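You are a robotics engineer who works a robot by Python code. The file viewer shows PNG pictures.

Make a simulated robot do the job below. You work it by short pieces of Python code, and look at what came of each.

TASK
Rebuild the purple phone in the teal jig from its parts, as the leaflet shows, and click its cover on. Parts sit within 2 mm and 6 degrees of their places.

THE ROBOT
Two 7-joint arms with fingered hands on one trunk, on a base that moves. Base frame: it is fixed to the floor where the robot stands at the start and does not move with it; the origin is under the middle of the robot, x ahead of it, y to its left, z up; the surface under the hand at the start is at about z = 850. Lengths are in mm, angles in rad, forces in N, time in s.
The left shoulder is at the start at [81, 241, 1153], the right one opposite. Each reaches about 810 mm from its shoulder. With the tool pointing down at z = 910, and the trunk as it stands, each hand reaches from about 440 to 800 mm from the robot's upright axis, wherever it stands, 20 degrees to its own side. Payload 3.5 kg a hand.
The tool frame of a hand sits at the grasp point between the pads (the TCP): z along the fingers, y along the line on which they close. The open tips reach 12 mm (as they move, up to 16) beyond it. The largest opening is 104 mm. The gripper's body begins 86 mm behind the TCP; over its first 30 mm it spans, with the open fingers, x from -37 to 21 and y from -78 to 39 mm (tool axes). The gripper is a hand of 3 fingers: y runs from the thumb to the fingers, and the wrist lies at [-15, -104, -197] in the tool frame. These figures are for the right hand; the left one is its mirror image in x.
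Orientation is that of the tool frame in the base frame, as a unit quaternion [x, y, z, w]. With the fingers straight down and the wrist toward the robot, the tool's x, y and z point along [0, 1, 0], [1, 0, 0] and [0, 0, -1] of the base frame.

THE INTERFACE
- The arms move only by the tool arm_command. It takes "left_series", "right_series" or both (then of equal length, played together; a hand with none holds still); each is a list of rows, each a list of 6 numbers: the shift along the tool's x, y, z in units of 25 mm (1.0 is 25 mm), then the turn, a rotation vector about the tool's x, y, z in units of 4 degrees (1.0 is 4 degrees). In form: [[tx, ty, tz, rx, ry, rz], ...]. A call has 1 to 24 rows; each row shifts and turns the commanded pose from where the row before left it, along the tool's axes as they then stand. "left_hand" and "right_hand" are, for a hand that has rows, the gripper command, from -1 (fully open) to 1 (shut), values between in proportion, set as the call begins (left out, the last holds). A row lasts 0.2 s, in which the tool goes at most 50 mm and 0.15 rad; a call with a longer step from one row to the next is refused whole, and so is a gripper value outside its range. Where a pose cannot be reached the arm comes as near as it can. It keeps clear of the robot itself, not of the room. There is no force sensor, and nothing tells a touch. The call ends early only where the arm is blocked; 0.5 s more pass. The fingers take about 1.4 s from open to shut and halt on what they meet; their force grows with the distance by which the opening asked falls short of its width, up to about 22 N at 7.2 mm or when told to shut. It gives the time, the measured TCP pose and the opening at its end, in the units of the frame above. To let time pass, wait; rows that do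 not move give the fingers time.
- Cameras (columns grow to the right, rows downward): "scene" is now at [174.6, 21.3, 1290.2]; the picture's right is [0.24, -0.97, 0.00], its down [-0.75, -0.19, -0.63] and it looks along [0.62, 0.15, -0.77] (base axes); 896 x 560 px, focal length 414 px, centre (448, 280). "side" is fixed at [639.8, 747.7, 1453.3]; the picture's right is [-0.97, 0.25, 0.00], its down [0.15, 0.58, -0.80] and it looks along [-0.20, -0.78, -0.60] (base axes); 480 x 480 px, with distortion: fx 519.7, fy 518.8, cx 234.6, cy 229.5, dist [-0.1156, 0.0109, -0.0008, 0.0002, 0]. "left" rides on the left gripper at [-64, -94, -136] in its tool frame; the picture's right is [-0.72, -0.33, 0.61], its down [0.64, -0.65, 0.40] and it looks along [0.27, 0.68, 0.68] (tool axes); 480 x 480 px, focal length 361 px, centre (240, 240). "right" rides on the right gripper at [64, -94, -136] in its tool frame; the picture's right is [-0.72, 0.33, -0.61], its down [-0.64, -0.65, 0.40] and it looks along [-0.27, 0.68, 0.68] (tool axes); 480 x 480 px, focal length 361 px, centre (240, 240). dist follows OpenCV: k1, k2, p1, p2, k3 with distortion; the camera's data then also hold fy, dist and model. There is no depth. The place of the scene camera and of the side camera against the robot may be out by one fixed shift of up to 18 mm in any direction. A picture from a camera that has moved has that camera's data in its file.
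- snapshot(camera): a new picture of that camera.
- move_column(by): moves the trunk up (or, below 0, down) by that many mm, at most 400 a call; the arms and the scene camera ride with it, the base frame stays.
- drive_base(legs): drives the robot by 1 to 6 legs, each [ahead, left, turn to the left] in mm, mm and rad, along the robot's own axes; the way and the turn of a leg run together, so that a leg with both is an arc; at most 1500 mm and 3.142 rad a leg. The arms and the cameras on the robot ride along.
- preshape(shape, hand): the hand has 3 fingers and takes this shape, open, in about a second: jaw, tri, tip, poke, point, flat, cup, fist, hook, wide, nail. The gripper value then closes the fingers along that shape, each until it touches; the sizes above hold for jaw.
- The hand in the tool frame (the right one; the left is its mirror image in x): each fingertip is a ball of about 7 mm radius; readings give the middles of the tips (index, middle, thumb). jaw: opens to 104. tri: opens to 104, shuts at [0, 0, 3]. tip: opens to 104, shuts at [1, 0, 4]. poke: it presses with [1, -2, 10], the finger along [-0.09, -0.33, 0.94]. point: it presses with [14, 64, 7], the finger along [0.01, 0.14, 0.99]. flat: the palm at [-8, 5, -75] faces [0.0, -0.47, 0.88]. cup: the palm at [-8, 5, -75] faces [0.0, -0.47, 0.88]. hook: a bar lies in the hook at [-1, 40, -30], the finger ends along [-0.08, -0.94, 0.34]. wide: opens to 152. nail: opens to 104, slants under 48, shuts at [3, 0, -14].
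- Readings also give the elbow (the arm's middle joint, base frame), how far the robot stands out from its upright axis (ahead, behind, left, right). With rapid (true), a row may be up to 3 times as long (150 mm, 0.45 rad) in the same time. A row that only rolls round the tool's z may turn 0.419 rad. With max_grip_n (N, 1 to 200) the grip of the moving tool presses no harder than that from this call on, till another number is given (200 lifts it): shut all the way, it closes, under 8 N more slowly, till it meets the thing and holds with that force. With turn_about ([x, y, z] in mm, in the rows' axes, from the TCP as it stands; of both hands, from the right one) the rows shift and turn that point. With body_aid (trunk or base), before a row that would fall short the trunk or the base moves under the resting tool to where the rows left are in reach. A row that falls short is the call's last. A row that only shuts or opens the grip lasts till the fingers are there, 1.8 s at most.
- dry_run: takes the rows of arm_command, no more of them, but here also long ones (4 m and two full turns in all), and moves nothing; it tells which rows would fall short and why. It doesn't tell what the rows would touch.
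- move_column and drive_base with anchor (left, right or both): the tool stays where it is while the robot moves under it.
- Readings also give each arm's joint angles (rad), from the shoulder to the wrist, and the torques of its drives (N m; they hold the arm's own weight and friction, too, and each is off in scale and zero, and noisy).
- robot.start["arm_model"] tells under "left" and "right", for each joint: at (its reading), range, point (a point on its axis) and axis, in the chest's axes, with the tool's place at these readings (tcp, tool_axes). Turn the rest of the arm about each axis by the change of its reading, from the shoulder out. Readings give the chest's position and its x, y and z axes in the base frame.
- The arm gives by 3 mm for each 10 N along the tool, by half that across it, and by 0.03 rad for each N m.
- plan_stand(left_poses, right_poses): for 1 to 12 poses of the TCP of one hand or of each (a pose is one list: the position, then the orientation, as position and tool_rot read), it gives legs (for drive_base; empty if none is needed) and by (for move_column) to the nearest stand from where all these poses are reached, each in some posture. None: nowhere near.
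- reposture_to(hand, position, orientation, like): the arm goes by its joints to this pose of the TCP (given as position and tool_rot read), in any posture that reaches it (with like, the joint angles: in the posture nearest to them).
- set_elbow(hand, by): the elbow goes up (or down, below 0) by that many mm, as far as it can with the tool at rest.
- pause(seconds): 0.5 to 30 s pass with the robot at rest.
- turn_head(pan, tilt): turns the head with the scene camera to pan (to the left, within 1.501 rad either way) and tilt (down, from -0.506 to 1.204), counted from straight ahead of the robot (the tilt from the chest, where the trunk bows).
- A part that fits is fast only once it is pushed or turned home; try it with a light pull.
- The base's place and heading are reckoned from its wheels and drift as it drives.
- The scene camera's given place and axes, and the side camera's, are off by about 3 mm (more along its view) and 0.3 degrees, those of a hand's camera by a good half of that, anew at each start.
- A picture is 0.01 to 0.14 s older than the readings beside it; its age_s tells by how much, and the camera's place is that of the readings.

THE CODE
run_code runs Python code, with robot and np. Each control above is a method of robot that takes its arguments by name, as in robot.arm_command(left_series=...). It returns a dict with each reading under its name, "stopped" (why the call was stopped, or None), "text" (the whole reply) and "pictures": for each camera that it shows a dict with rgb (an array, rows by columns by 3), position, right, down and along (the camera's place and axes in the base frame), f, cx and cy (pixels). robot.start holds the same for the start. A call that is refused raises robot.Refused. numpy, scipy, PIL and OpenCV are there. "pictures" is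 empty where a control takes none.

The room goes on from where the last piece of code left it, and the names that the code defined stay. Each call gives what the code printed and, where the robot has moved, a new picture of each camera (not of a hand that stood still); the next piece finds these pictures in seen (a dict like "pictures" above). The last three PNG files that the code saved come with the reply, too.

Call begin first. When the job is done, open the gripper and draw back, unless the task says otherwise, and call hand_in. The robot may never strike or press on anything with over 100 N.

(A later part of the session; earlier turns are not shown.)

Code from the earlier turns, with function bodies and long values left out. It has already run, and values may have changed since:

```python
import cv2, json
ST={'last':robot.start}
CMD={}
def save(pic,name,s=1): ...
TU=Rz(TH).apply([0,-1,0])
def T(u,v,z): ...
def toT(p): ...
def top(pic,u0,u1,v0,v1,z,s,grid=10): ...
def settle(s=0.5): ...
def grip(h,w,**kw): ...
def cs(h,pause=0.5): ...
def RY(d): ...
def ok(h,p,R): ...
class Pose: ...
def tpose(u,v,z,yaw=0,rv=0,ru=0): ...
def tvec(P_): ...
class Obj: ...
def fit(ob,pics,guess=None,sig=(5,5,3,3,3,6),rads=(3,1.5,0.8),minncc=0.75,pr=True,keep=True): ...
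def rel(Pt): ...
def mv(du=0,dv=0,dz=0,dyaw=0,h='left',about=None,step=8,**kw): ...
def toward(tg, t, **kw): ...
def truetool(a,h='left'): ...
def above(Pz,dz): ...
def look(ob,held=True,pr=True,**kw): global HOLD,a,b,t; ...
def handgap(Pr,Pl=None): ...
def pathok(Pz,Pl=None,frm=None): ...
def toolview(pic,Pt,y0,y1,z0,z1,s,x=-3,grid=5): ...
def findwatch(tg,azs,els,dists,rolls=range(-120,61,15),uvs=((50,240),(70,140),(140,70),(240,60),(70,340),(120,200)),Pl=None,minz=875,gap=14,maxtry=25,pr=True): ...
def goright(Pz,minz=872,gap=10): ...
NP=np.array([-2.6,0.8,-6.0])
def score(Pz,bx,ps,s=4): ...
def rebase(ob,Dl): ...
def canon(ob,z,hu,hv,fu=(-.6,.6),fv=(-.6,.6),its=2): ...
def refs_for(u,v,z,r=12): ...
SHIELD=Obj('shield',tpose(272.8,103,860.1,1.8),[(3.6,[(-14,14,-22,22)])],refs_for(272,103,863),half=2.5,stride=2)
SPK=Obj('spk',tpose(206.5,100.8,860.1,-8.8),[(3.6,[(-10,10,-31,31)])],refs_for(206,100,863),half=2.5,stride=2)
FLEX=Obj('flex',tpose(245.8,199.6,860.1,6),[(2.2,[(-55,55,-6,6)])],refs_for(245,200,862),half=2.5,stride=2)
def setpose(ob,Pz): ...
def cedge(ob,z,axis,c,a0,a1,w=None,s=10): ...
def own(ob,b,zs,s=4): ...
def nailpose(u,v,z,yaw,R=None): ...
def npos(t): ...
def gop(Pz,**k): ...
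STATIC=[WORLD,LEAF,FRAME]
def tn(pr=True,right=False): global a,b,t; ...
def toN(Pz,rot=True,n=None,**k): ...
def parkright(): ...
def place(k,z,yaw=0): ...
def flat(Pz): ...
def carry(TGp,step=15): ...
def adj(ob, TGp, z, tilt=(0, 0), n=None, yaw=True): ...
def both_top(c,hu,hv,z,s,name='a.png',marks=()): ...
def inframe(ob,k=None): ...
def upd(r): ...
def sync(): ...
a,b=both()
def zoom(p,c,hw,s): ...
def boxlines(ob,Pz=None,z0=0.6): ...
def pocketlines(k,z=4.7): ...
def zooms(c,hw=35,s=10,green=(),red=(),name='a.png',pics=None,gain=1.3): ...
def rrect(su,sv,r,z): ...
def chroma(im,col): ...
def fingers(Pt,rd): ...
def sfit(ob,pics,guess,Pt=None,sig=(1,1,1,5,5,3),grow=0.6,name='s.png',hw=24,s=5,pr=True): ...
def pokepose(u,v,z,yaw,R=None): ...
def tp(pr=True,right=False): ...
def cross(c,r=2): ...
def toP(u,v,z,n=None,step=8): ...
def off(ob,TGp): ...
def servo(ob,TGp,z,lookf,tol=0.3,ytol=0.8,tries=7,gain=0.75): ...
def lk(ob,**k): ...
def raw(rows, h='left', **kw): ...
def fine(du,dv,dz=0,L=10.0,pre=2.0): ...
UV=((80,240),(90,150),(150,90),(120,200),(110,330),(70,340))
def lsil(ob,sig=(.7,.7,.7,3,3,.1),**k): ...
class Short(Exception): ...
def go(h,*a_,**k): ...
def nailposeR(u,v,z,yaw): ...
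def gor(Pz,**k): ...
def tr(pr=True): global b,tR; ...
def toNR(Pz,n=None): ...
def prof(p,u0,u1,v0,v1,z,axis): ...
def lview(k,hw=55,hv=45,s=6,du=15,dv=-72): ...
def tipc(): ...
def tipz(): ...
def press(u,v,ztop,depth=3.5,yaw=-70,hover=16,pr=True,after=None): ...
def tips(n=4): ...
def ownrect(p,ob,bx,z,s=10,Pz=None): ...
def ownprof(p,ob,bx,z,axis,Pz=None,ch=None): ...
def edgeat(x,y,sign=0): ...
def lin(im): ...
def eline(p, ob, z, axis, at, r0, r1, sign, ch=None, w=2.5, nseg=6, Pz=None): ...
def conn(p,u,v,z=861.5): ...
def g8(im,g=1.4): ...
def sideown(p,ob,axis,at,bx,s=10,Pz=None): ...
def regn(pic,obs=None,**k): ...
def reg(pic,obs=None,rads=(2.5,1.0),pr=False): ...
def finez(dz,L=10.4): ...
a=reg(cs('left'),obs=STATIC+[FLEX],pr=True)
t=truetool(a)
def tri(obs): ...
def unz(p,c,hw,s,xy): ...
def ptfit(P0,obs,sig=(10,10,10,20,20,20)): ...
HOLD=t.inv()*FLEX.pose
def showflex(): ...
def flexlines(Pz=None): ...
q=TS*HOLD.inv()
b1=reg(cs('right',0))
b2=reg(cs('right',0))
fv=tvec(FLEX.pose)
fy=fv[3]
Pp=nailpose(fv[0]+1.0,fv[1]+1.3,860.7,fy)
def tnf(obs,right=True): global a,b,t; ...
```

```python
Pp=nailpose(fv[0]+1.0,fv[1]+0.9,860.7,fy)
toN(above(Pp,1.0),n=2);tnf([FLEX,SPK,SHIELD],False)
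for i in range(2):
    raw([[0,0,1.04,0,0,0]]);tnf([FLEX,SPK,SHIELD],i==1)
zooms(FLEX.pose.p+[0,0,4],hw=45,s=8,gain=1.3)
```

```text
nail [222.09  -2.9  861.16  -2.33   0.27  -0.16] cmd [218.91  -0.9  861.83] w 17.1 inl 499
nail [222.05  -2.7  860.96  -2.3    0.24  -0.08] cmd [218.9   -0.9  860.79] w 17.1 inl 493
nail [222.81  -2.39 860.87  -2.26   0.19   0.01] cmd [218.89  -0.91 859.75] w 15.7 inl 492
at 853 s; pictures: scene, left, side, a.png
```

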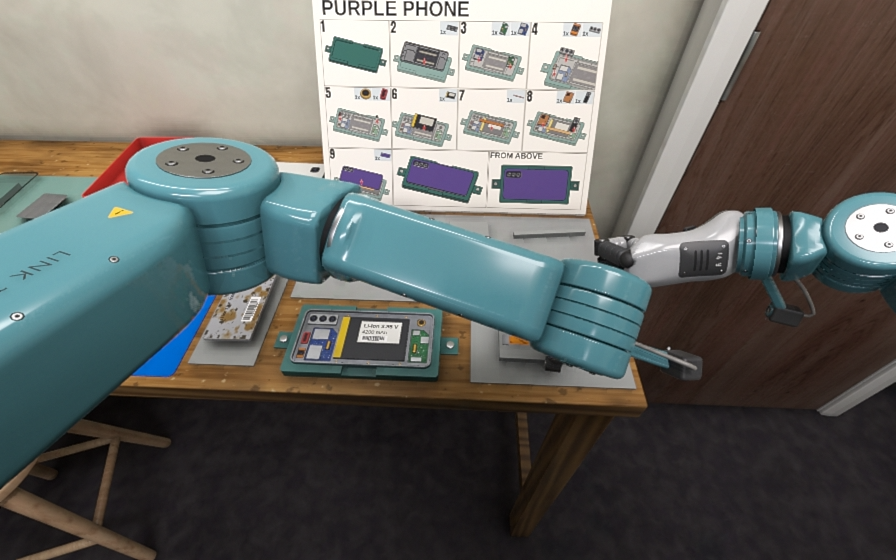

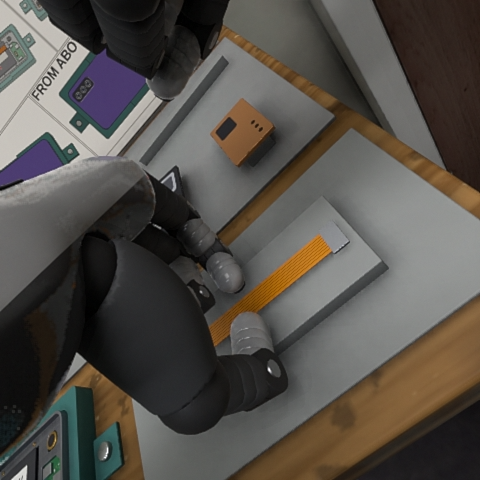

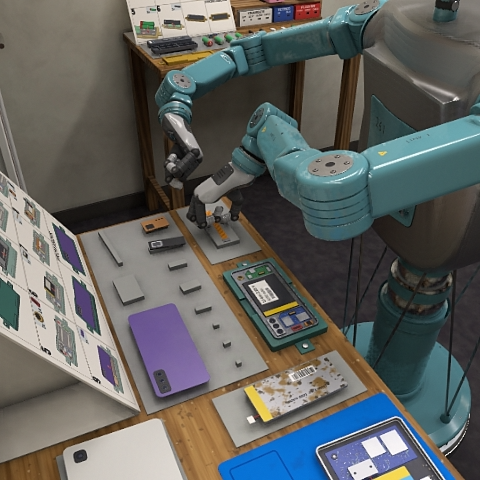

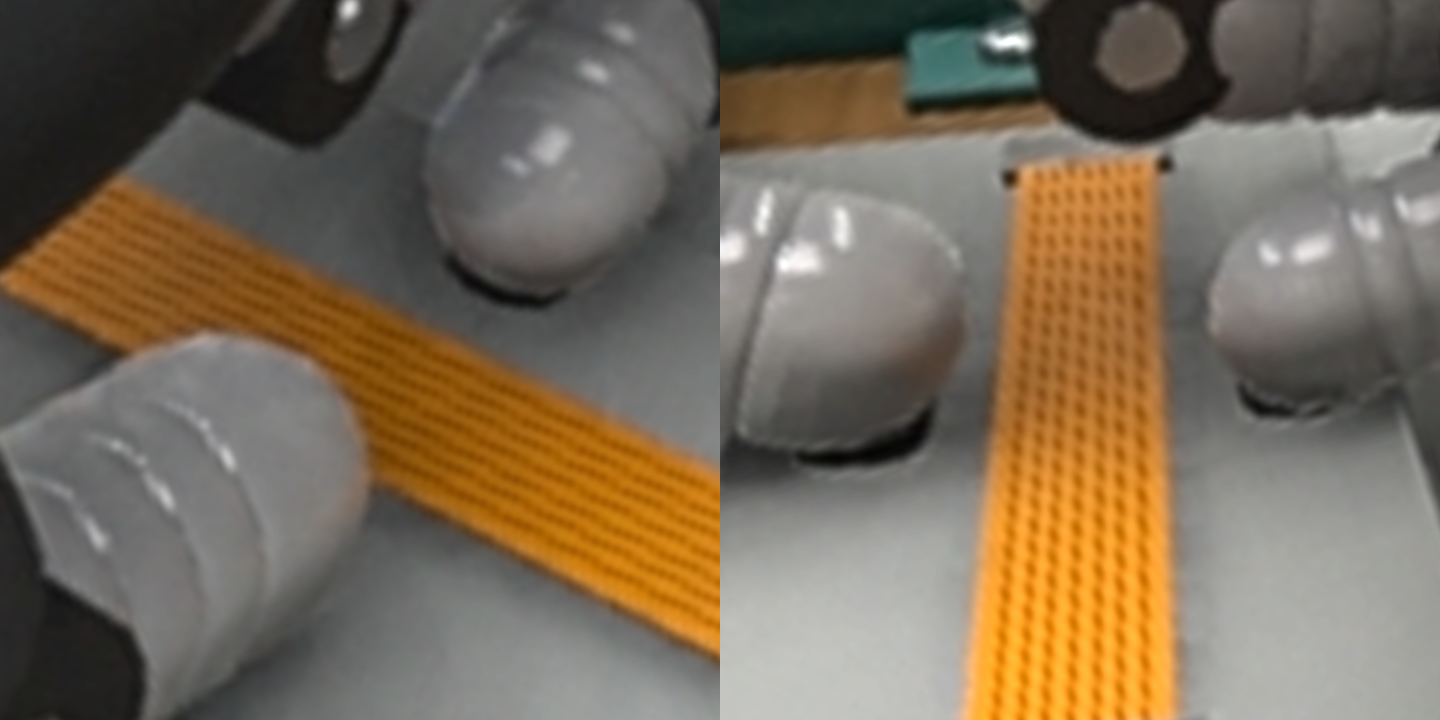

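```python
r=grip('left',-5,max_grip_n=5);settle();print(ST['last']['left_grip_width'])
tnf([SPK,SHIELD]);b1=b;a1=a
raw([[0,0,-7.28,0,0,0]])
tnf([SPK,SHIELD]);seq=[a];bs=[b]
def shift(p,q,c=(338,245),r=16):
    A=[cv2.cvtColor(np.asarray(x['rgb']).astype(np.uint8),cv2.COLOR_RGB2HSV)[c[1]-r:c[1]+r,c[0]-r:c[0]+r,1].astype(np.float32) for x in(p,q)]
    Wm=np.eye(2,3,dtype=np.float32)
    try: cv2.findTransformECC(A[0],A[1],Wm,cv2.MOTION_TRANSLATION,(3,50,1e-4),None,3);return np.round(Wm[:,2],2)
    except Exception as e: return 'fail'
for i in range(3):
    settle(1.0);tnf([SPK,SHIELD]);seq.append(a);bs.append(b);print(shift(seq[0],a,(326,246)))
zooms(FLEX.pose.p+[0,0,7],hw=35,s=7,gain=1.3,pics=[b1,bs[0],bs[-1]])
zooms(FLEX.pose.p+[0,0,7]+25*TU,hw=70,s=3.5,gain=1.3,pics=[a1,seq[0],seq[-1]],name='b.png')
```

```text
5.7
nail [223.5   -2.39 860.62  -2.33   0.22  -0.1 ] cmd [218.89  -0.91 859.75] w 5.7 inl 396
nail [222.82  -2.87 866.37  -2.31   0.28  -0.17] cmd [218.96  -0.87 867.03] w 5.4 inl 415
nail [222.81  -2.84 866.35  -2.31   0.28  -0.16] cmd [218.96  -0.87 867.03] w 5.4 inl 406
[ 0.   -0.01]
nail [222.81  -2.84 866.33  -2.31   0.28  -0.16] cmd [218.96  -0.87 867.03] w 5.4 inl 417
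[-0.01 -0.  ]
nail [222.82  -2.83 866.33  -2.31   0.28  -0.16] cmd [218.96  -0.87 867.03] w 5.4 inl 411
[-0.   -0.01]
at 861 s; pictures: scene, left, side, a.png, b.png
```

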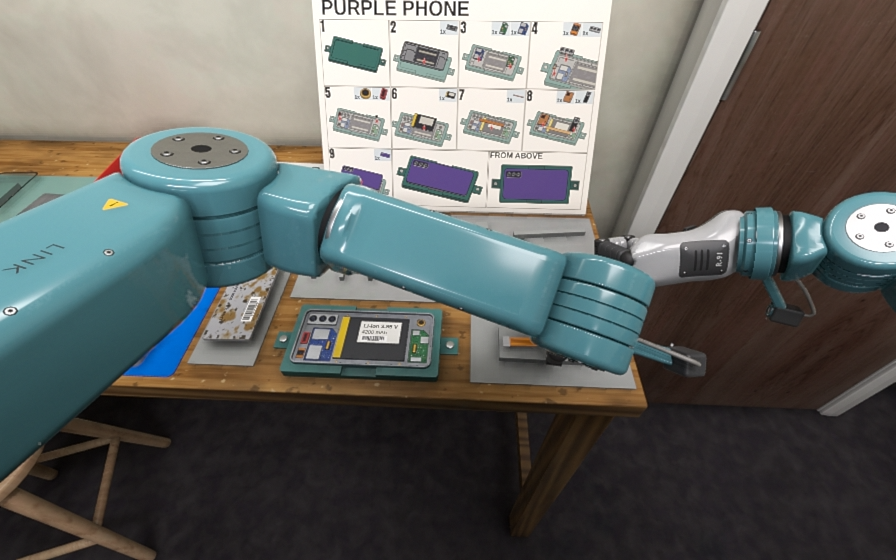

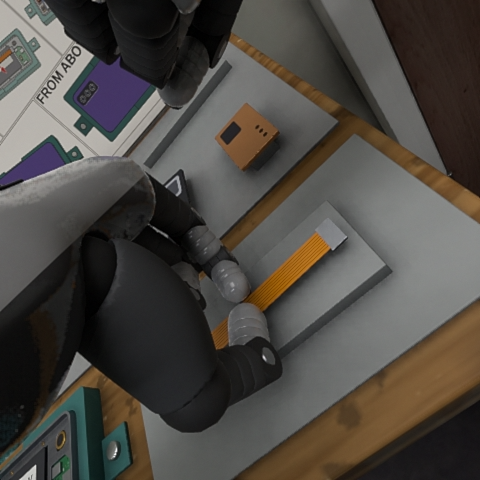

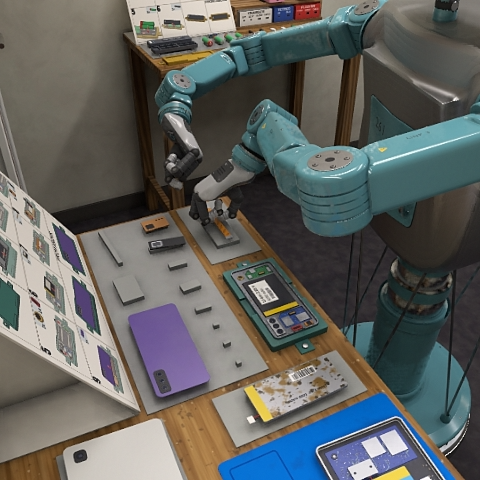

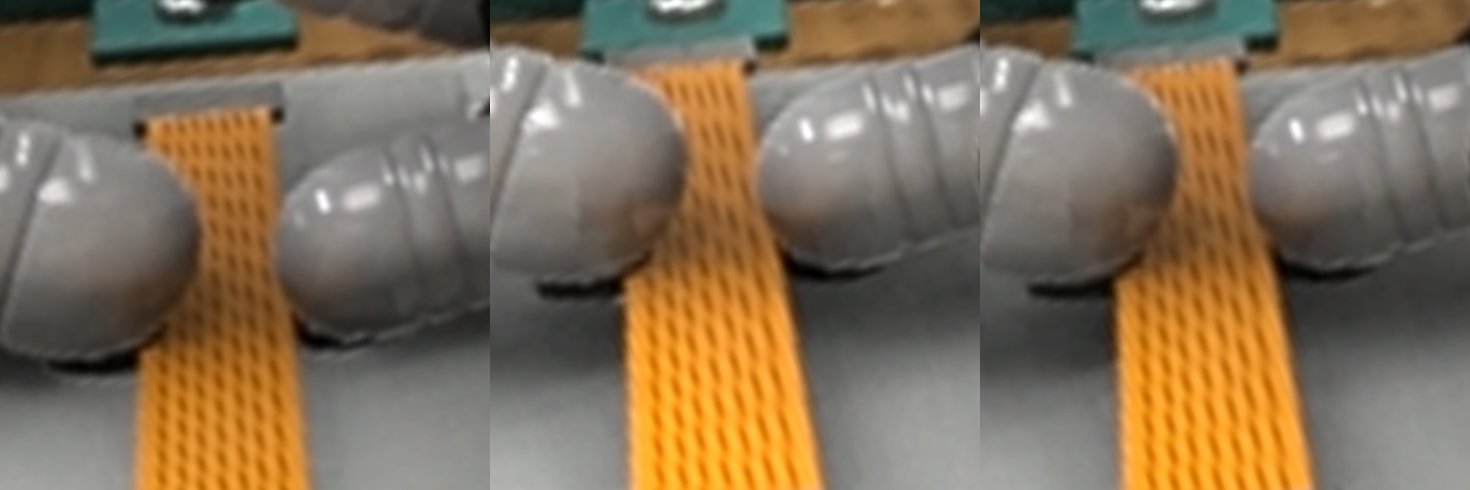

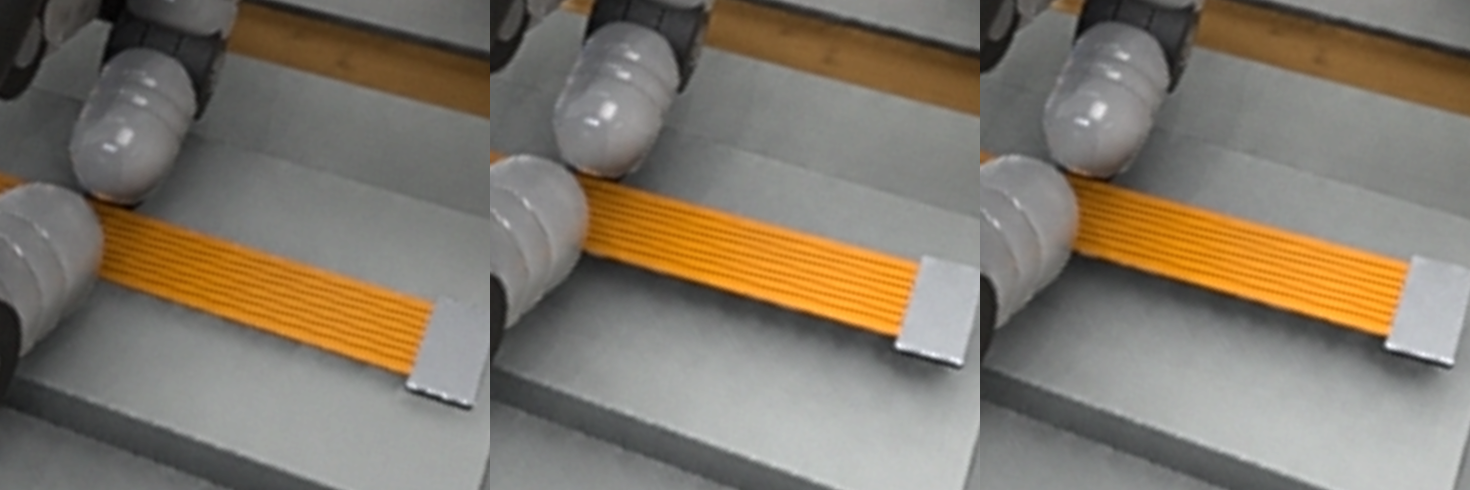

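```python
g0=tpose(221.5,-3,866,-0.5)
f=fit(FLEX,[a,b],guess=g0);f=fit(FLEX,[a,b],guess=f);HOLD=t.inv()*FLEX.pose;print(HOLD.p,ST['last']['left_grip_width'])
zooms(FLEX.pose.p,hw=130,s=3,green=flexlines(),gain=1.3,name='b.png')
aref=a
mv(dz=7,step=3.5)
mv(du=-60,dv=-4,step=6)
tn();print(shift(aref,a,(326,246)))
```

```text
flex u 221.45 v -5.86 z 866.58 yaw 1.43 rotV -0.14 rotU 0.93 | n [95, 90] inl 166 med 0.09 sd [0.14 0.07 0.09 0.67 0.09 0.12]
flex u 221.45 v -5.86 z 866.57 yaw 1.44 rotV -0.15 rotU 0.99 | n [95, 90] inl 166 med 0.09 sd [0.14 0.07 0.09 0.67 0.09 0.12]
[-1.35 -2.29 -6.23] 5.4
nail [162.68  -7.32 874.05  -2.34   0.27  -0.08] cmd [158.96  -4.87 874.03] w 5.4
[-0.3  -0.32]
at 865 s; pictures: scene, left, side, b.png
```

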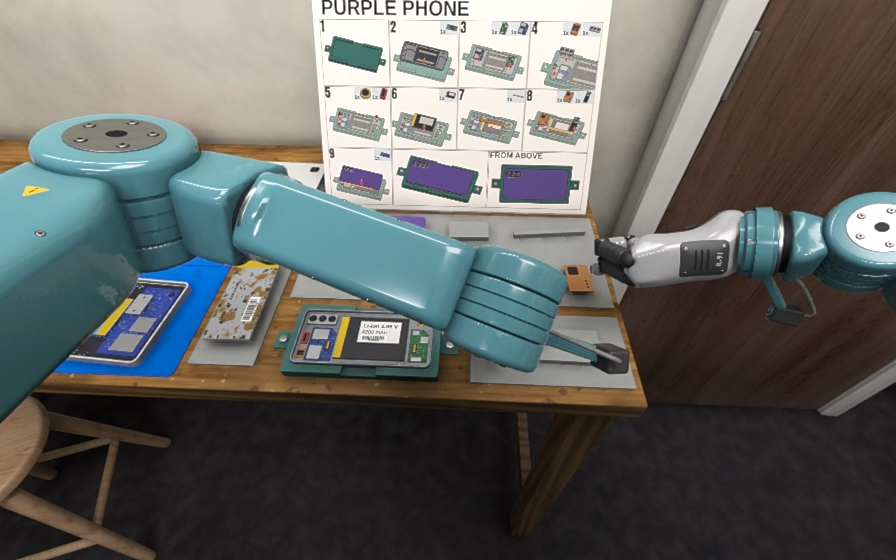

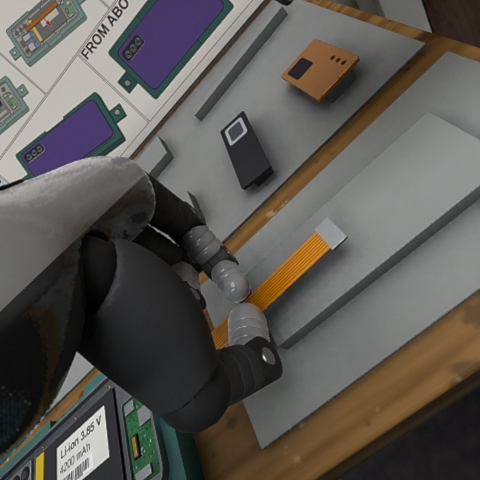

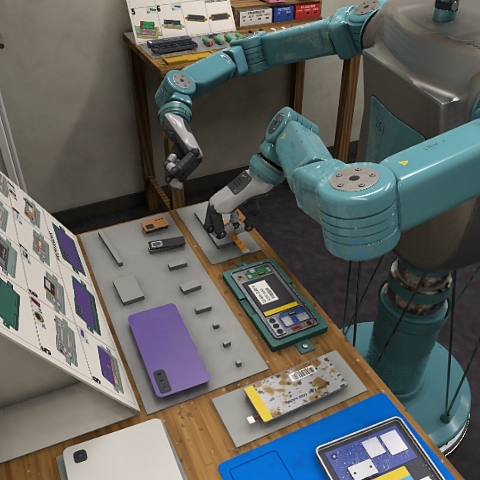

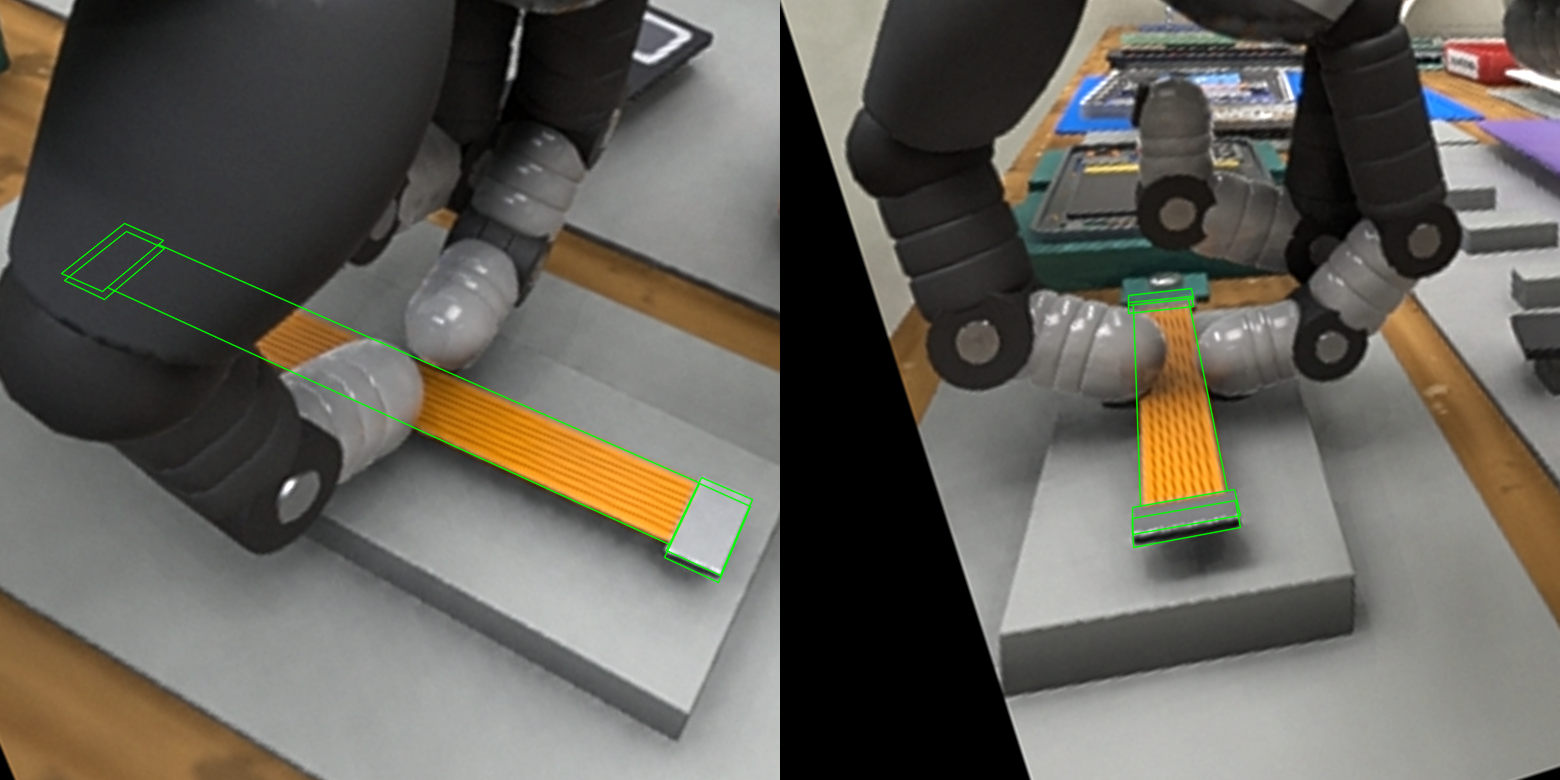

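```python
TG=tpose(7.8,-16.98,861.4,-0.14)
q=above(TG,12)*HOLD.inv();q=Pose(q.p,RY(rel(q)[3]));print(rel(q),ok('left',q.p,q.R))
toward(q,t,step=7);tn();print(shift(aref,a,(326,246)))
qf=above(q,-12)
W=findwatch(TG.p+[0,0,2],[88,92,84,96],[30,24,38],[200,230,260],uvs=UV,Pl=[qf,above(qf,40)],minz=888,gap=18)
print(goright(W))
look(FLEX);print('hold',HOLD.p)
CR=cross(T(-44.45,-16.85,861.5))+cross(T(60.02,-17.1,861.5))
zooms(FLEX.pose.p,hw=130,s=3,green=flexlines(),red=CR,gain=1.3)
```

```text
[  6.56 -14.73 867.14  -3.89   0.     0.  ] ok
nail [  9.76 -16.34 872.03  -3.78   0.25  -0.11] cmd [  5.49 -11.66 873.12] w 5.4
[-1.43 -0.11]
view (88, 30, -60, 230, (150, 90)) [ 97.28  77.69 887.46] gap 33
True
flex u 8.38 v -19.32 z 872.57 yaw 0.66 rotV -0.36 rotU 4.70 | n [67, 120] inl 169 med 0.09 sd [0.21 0.08 0.21 1.21 0.28 0.12]
   tool [  7.26 -16.93 865.99  -3.78   0.27  -0.1 ] cmd [  2.8  -12.27 867.14] w 5.4
hold [-1.24 -2.32 -6.58]
at 872 s; pictures: scene, right, left, side, a.png
```

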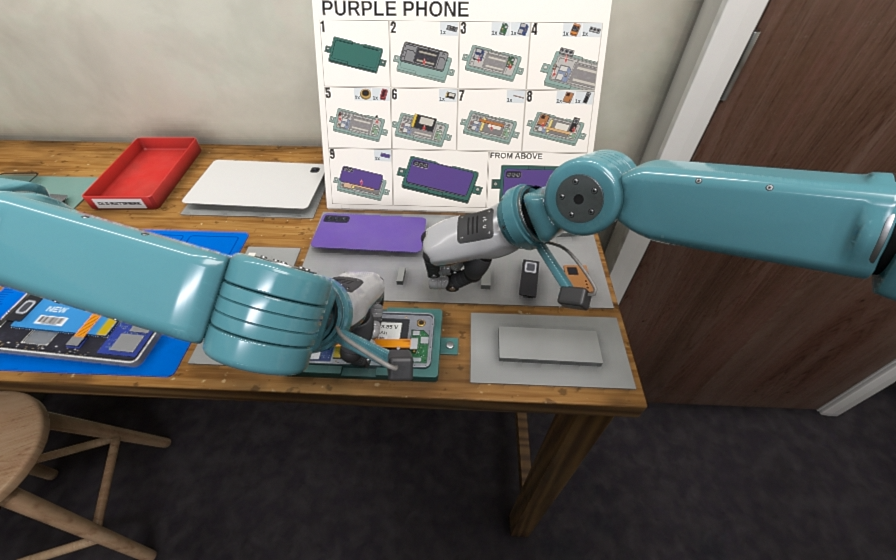

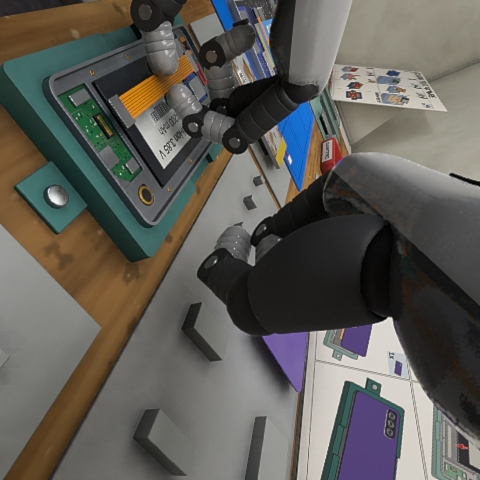

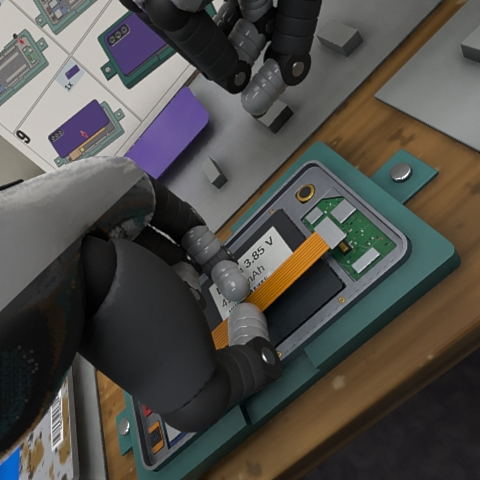

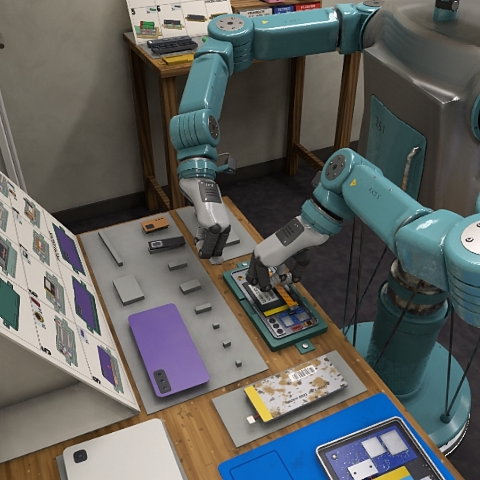

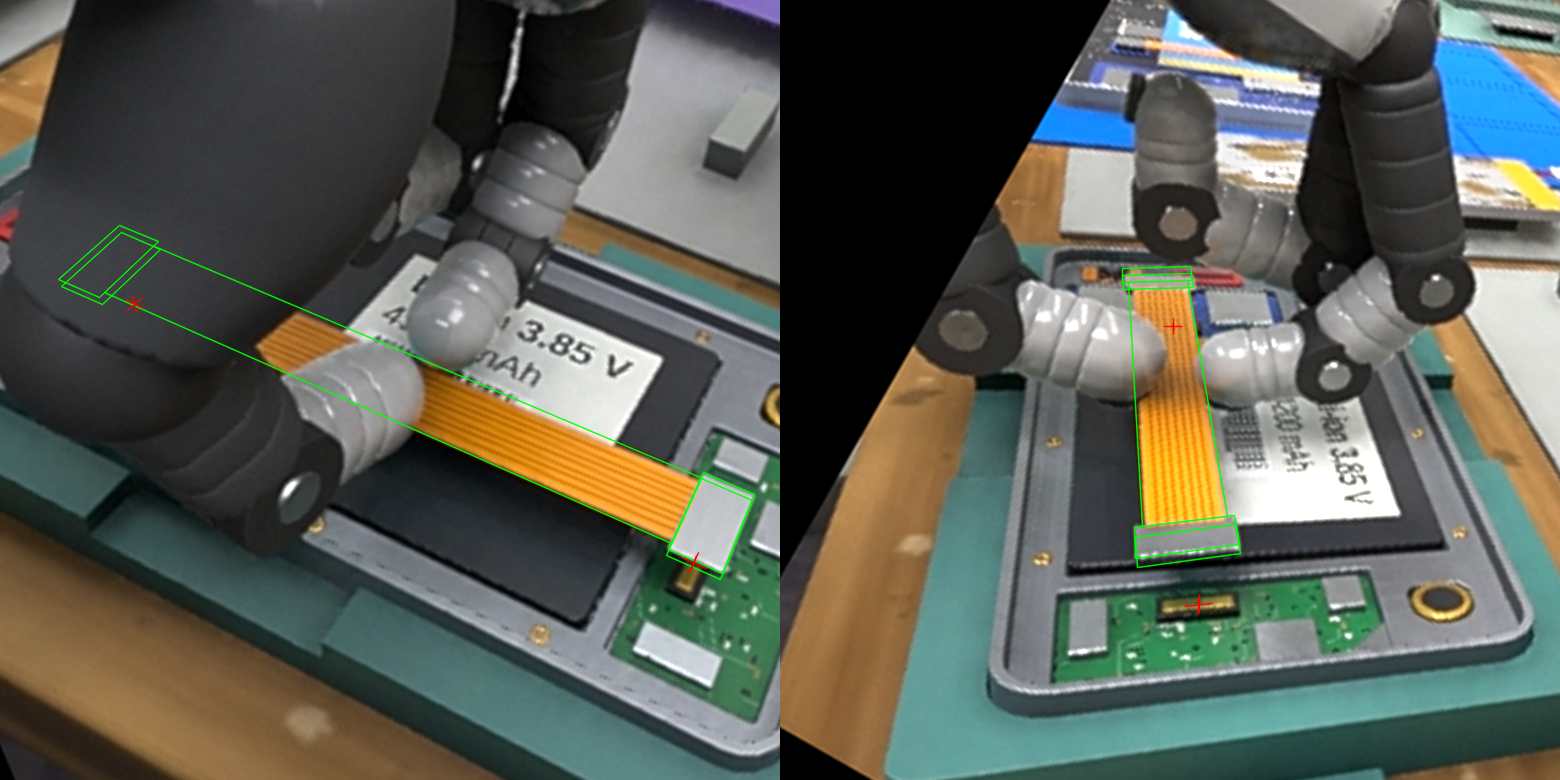

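```python
def ends():
    L=toT(FLEX.pose([-52.3,0,1.5]));R_=toT(FLEX.pose([52.3,0,1.5]))
    print('L end off',np.round(L[:2]-[-44.45,-16.85],2),'z %.1f'%L[2],'R end off',np.round(R_[:2]-[60.02,-17.1],2),'z %.1f'%R_[2],'nail z %.2f'%toT(t(NP))[2])
ends()
mv(du=-0.6,dv=2.4,dz=-7.3,dyaw=-0.8,about=FLEX.pose.p,n=3)
look(FLEX);ends()
```

```text
L end off [ 0.53 -3.19] z 873.7 R end off [ 0.65 -1.74] z 874.4 nail z 871.98
flex u 8.40 v -16.89 z 864.77 yaw -0.14 rotV -1.38 rotU 4.09 | n [67, 98] inl 152 med 0.06 sd [0.16 0.08 0.23 1.3  0.31 0.1 ]
   tool [  7.   -14.75 858.91  -4.28   0.26  -0.09] cmd [  2.34  -9.78 859.84] w 5.4
L end off [ 0.53 -0.02] z 865.0 R end off [ 0.63 -0.02] z 867.5 nail z 864.90
at 874 s; pictures: scene, left, side
```

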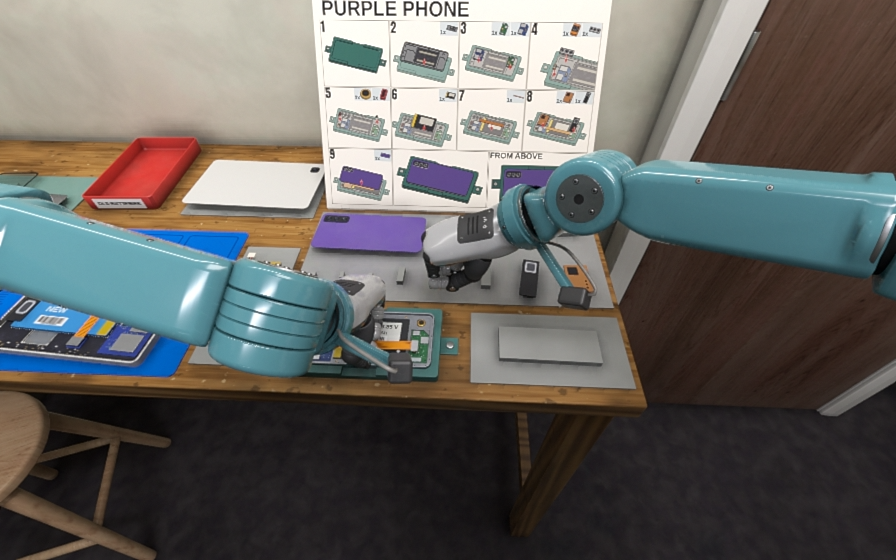

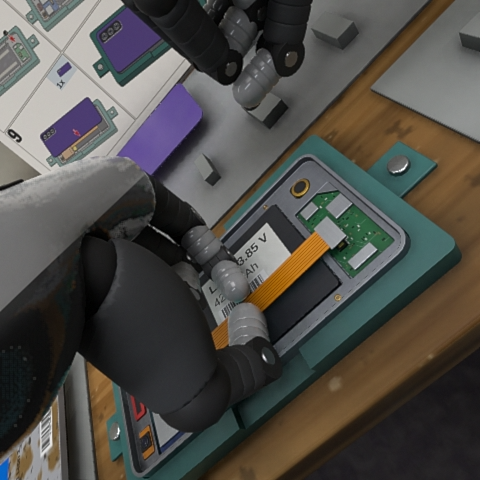

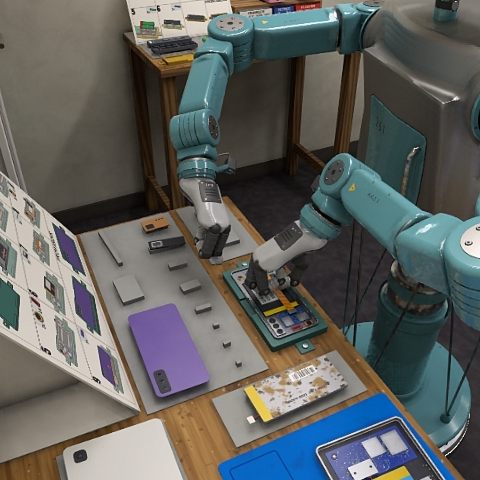

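```python
fine(-0.55,0)
look(FLEX);ends()
raw([[0,0,1.04,0,0,0]])
look(FLEX);ends()
zooms(FLEX.pose.p,hw=130,s=3,green=flexlines(),red=CR,gain=1.3)
```

```text
flex u 7.55 v -17.65 z 864.67 yaw -0.26 rotV -1.57 rotU 2.36 | n [68, 118] inl 166 med 0.07 sd [0.15 0.07 0.09 1.06 0.08 0.09]
   tool [  6.22 -15.44 859.    -4.58   0.17  -0.3 ] cmd [  1.79  -9.78 859.83] w 5.4
L end off [-0.32 -0.62] z 864.7 R end off [-0.23 -0.85] z 867.6 nail z 864.99
flex u 7.51 v -17.73 z 863.45 yaw -0.25 rotV -1.64 rotU 0.46 | n [62, 110] inl 147 med 0.06 sd [0.15 0.07 0.09 1.08 0.08 0.1 ]
   tool [  6.17 -15.44 857.96  -4.57   0.17  -0.29] cmd [  1.78  -9.78 858.79] w 5.4
L end off [-0.36 -0.66] z 863.5 R end off [-0.28 -0.87] z 866.4 nail z 863.95
at 877 s; pictures: scene, side, a.png
```

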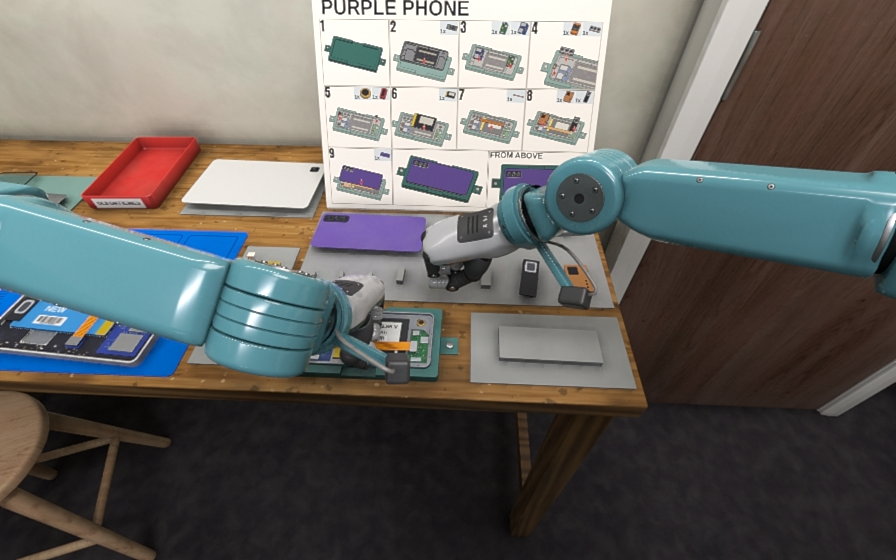

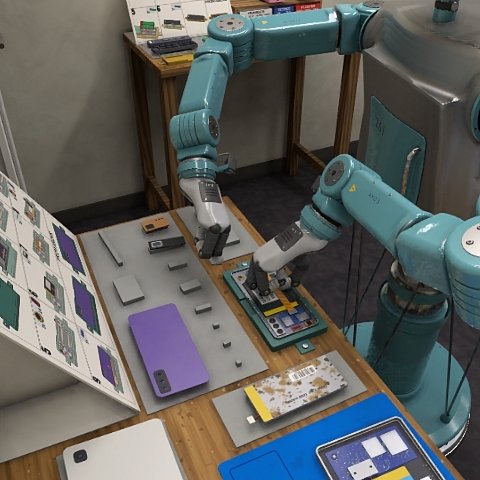

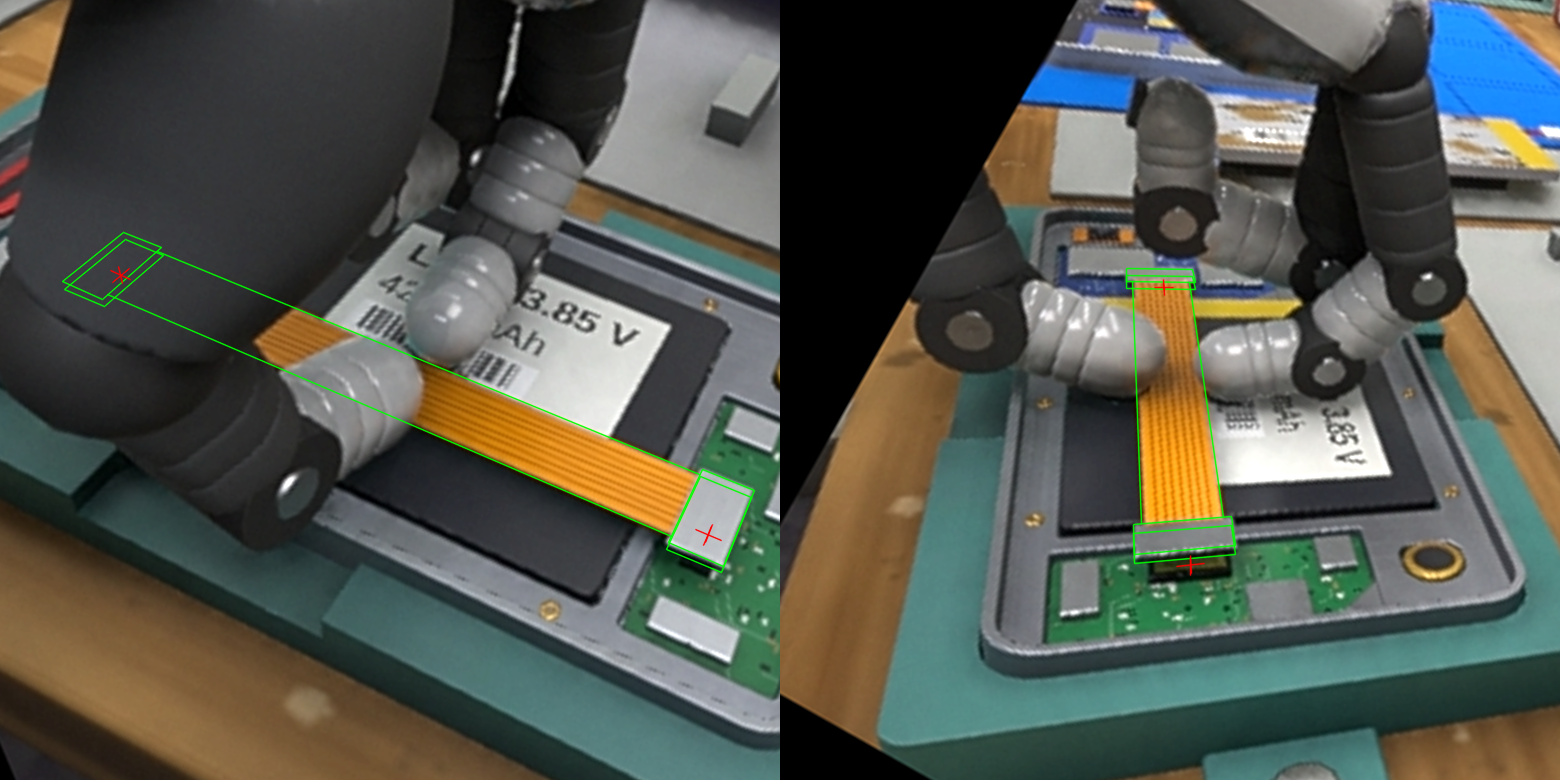

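```python
raw([[0,1.04,0,0,0,0]])
look(FLEX);ends()
raw([[0,0,1.04,0,0,0]])
look(FLEX);ends()
```

```text
flex u 7.50 v -16.20 z 863.45 yaw -0.33 rotV -1.69 rotU 1.19 | n [64, 107] inl 146 med 0.07 sd [0.15 0.08 0.1  1.09 0.08 0.11]
   tool [  6.2  -13.97 857.9   -4.58   0.17  -0.29] cmd [  1.88  -8.75 858.78] w 5.4
L end off [-0.37  0.92] z 863.4 R end off [-0.29  0.57] z 866.5 nail z 863.89
flex u 7.55 v -16.20 z 862.61 yaw -0.32 rotV -1.71 rotU 0.96 | n [63, 99] inl 135 med 0.06 sd [0.15 0.08 0.09 1.05 0.08 0.12]
   tool [  6.18 -13.97 857.11  -4.57   0.17  -0.27] cmd [  1.88  -8.75 857.74] w 5.4
L end off [-0.32  0.92] z 862.5 R end off [-0.24  0.59] z 865.7 nail z 863.10
at 879 s; pictures: scene, side
```

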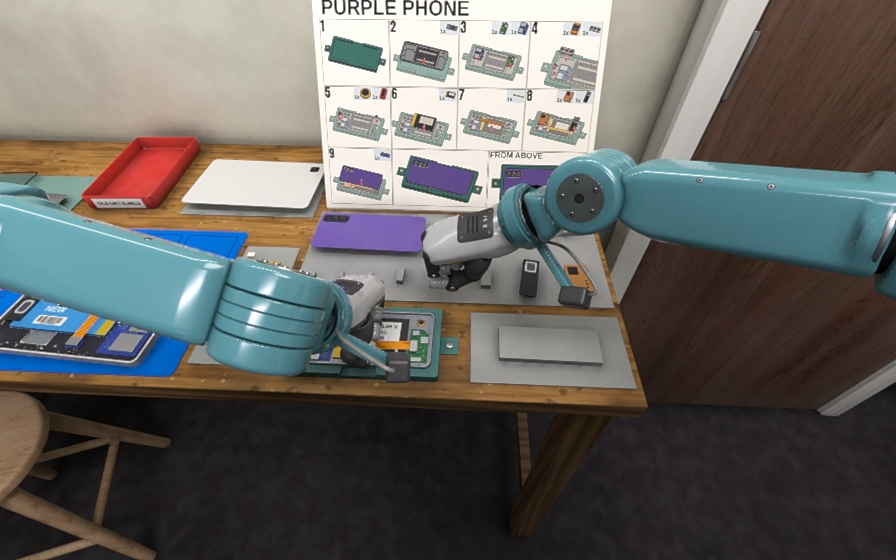

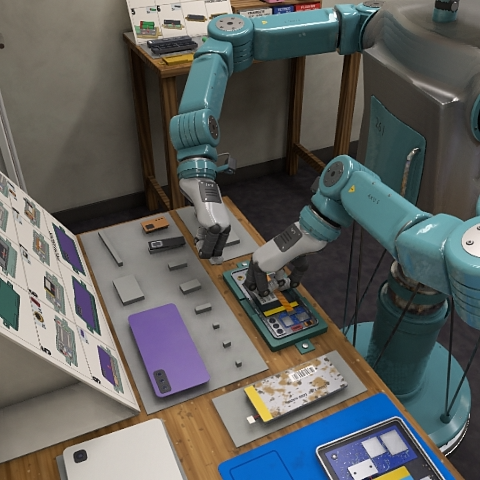

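```python
raw([[0,0,-1.04,0,0,0],[0,-1.04,0,0,0,0],[0,0,1.04,0,0,0]])
look(FLEX);ends()
```

```text
flex u 7.47 v -17.39 z 862.51 yaw -0.20 rotV -1.45 rotU 0.75 | n [59, 105] inl 138 med 0.06 sd [0.15 0.08 0.09 1.07 0.08 0.1 ]
   tool [  6.16 -15.09 856.98  -4.59   0.15  -0.25] cmd [  1.78  -9.79 857.75] w 5.4
L end off [-0.4  -0.38] z 862.7 R end off [-0.31 -0.49] z 865.3 nail z 862.97
at 880 s; pictures: scene, side
```

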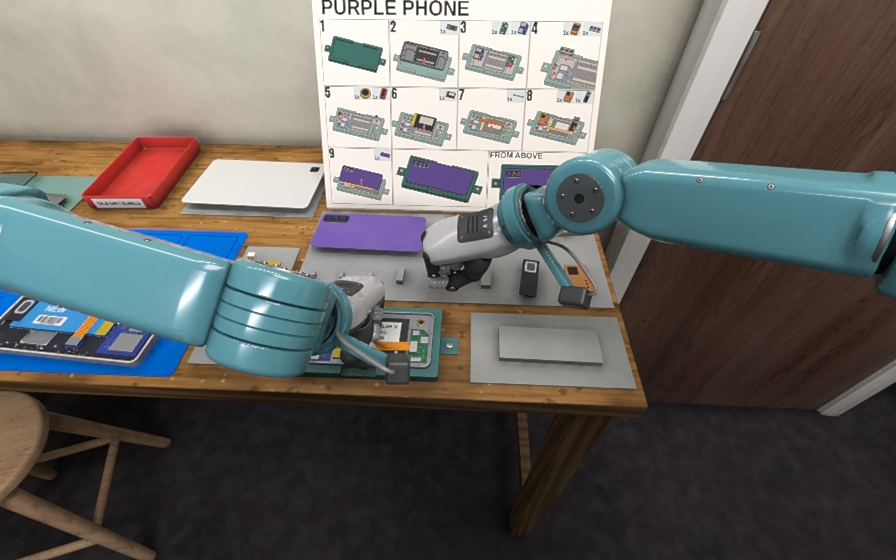

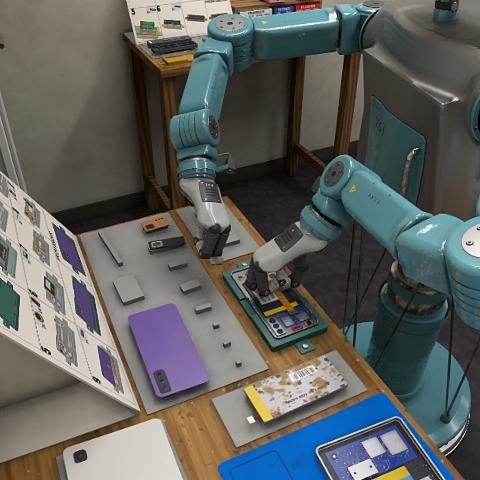

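```python
grip('left',14);settle(0.5);print(ST['last']['left_grip_width'])
tn(right=True)
f=fit(FLEX,[a,b],guess=TG,sig=(2,2,1,1,1,3));ends()
zooms(FLEX.pose.p,hw=130,s=3,green=flexlines(),red=CR,gain=1.3)
```

```text
15.1
nail [  8.86 -14.5  863.22  -4.58   0.15  -0.24] cmd [  4.47  -9.22 863.73] w 14.3
flex u 8.00 v -16.07 z 861.53 yaw -10.10 rotV -0.28 rotU 0.49 | n [66, 105] inl 149 med 0.06 sd [0.17 0.06 0.14 0.84 0.22 0.1 ]
L end off [0.95 9.94] z 862.8 R end off [-0.54 -8.15] z 863.3 nail z 863.22
at 883 s; pictures: scene, left, side, a.png
```

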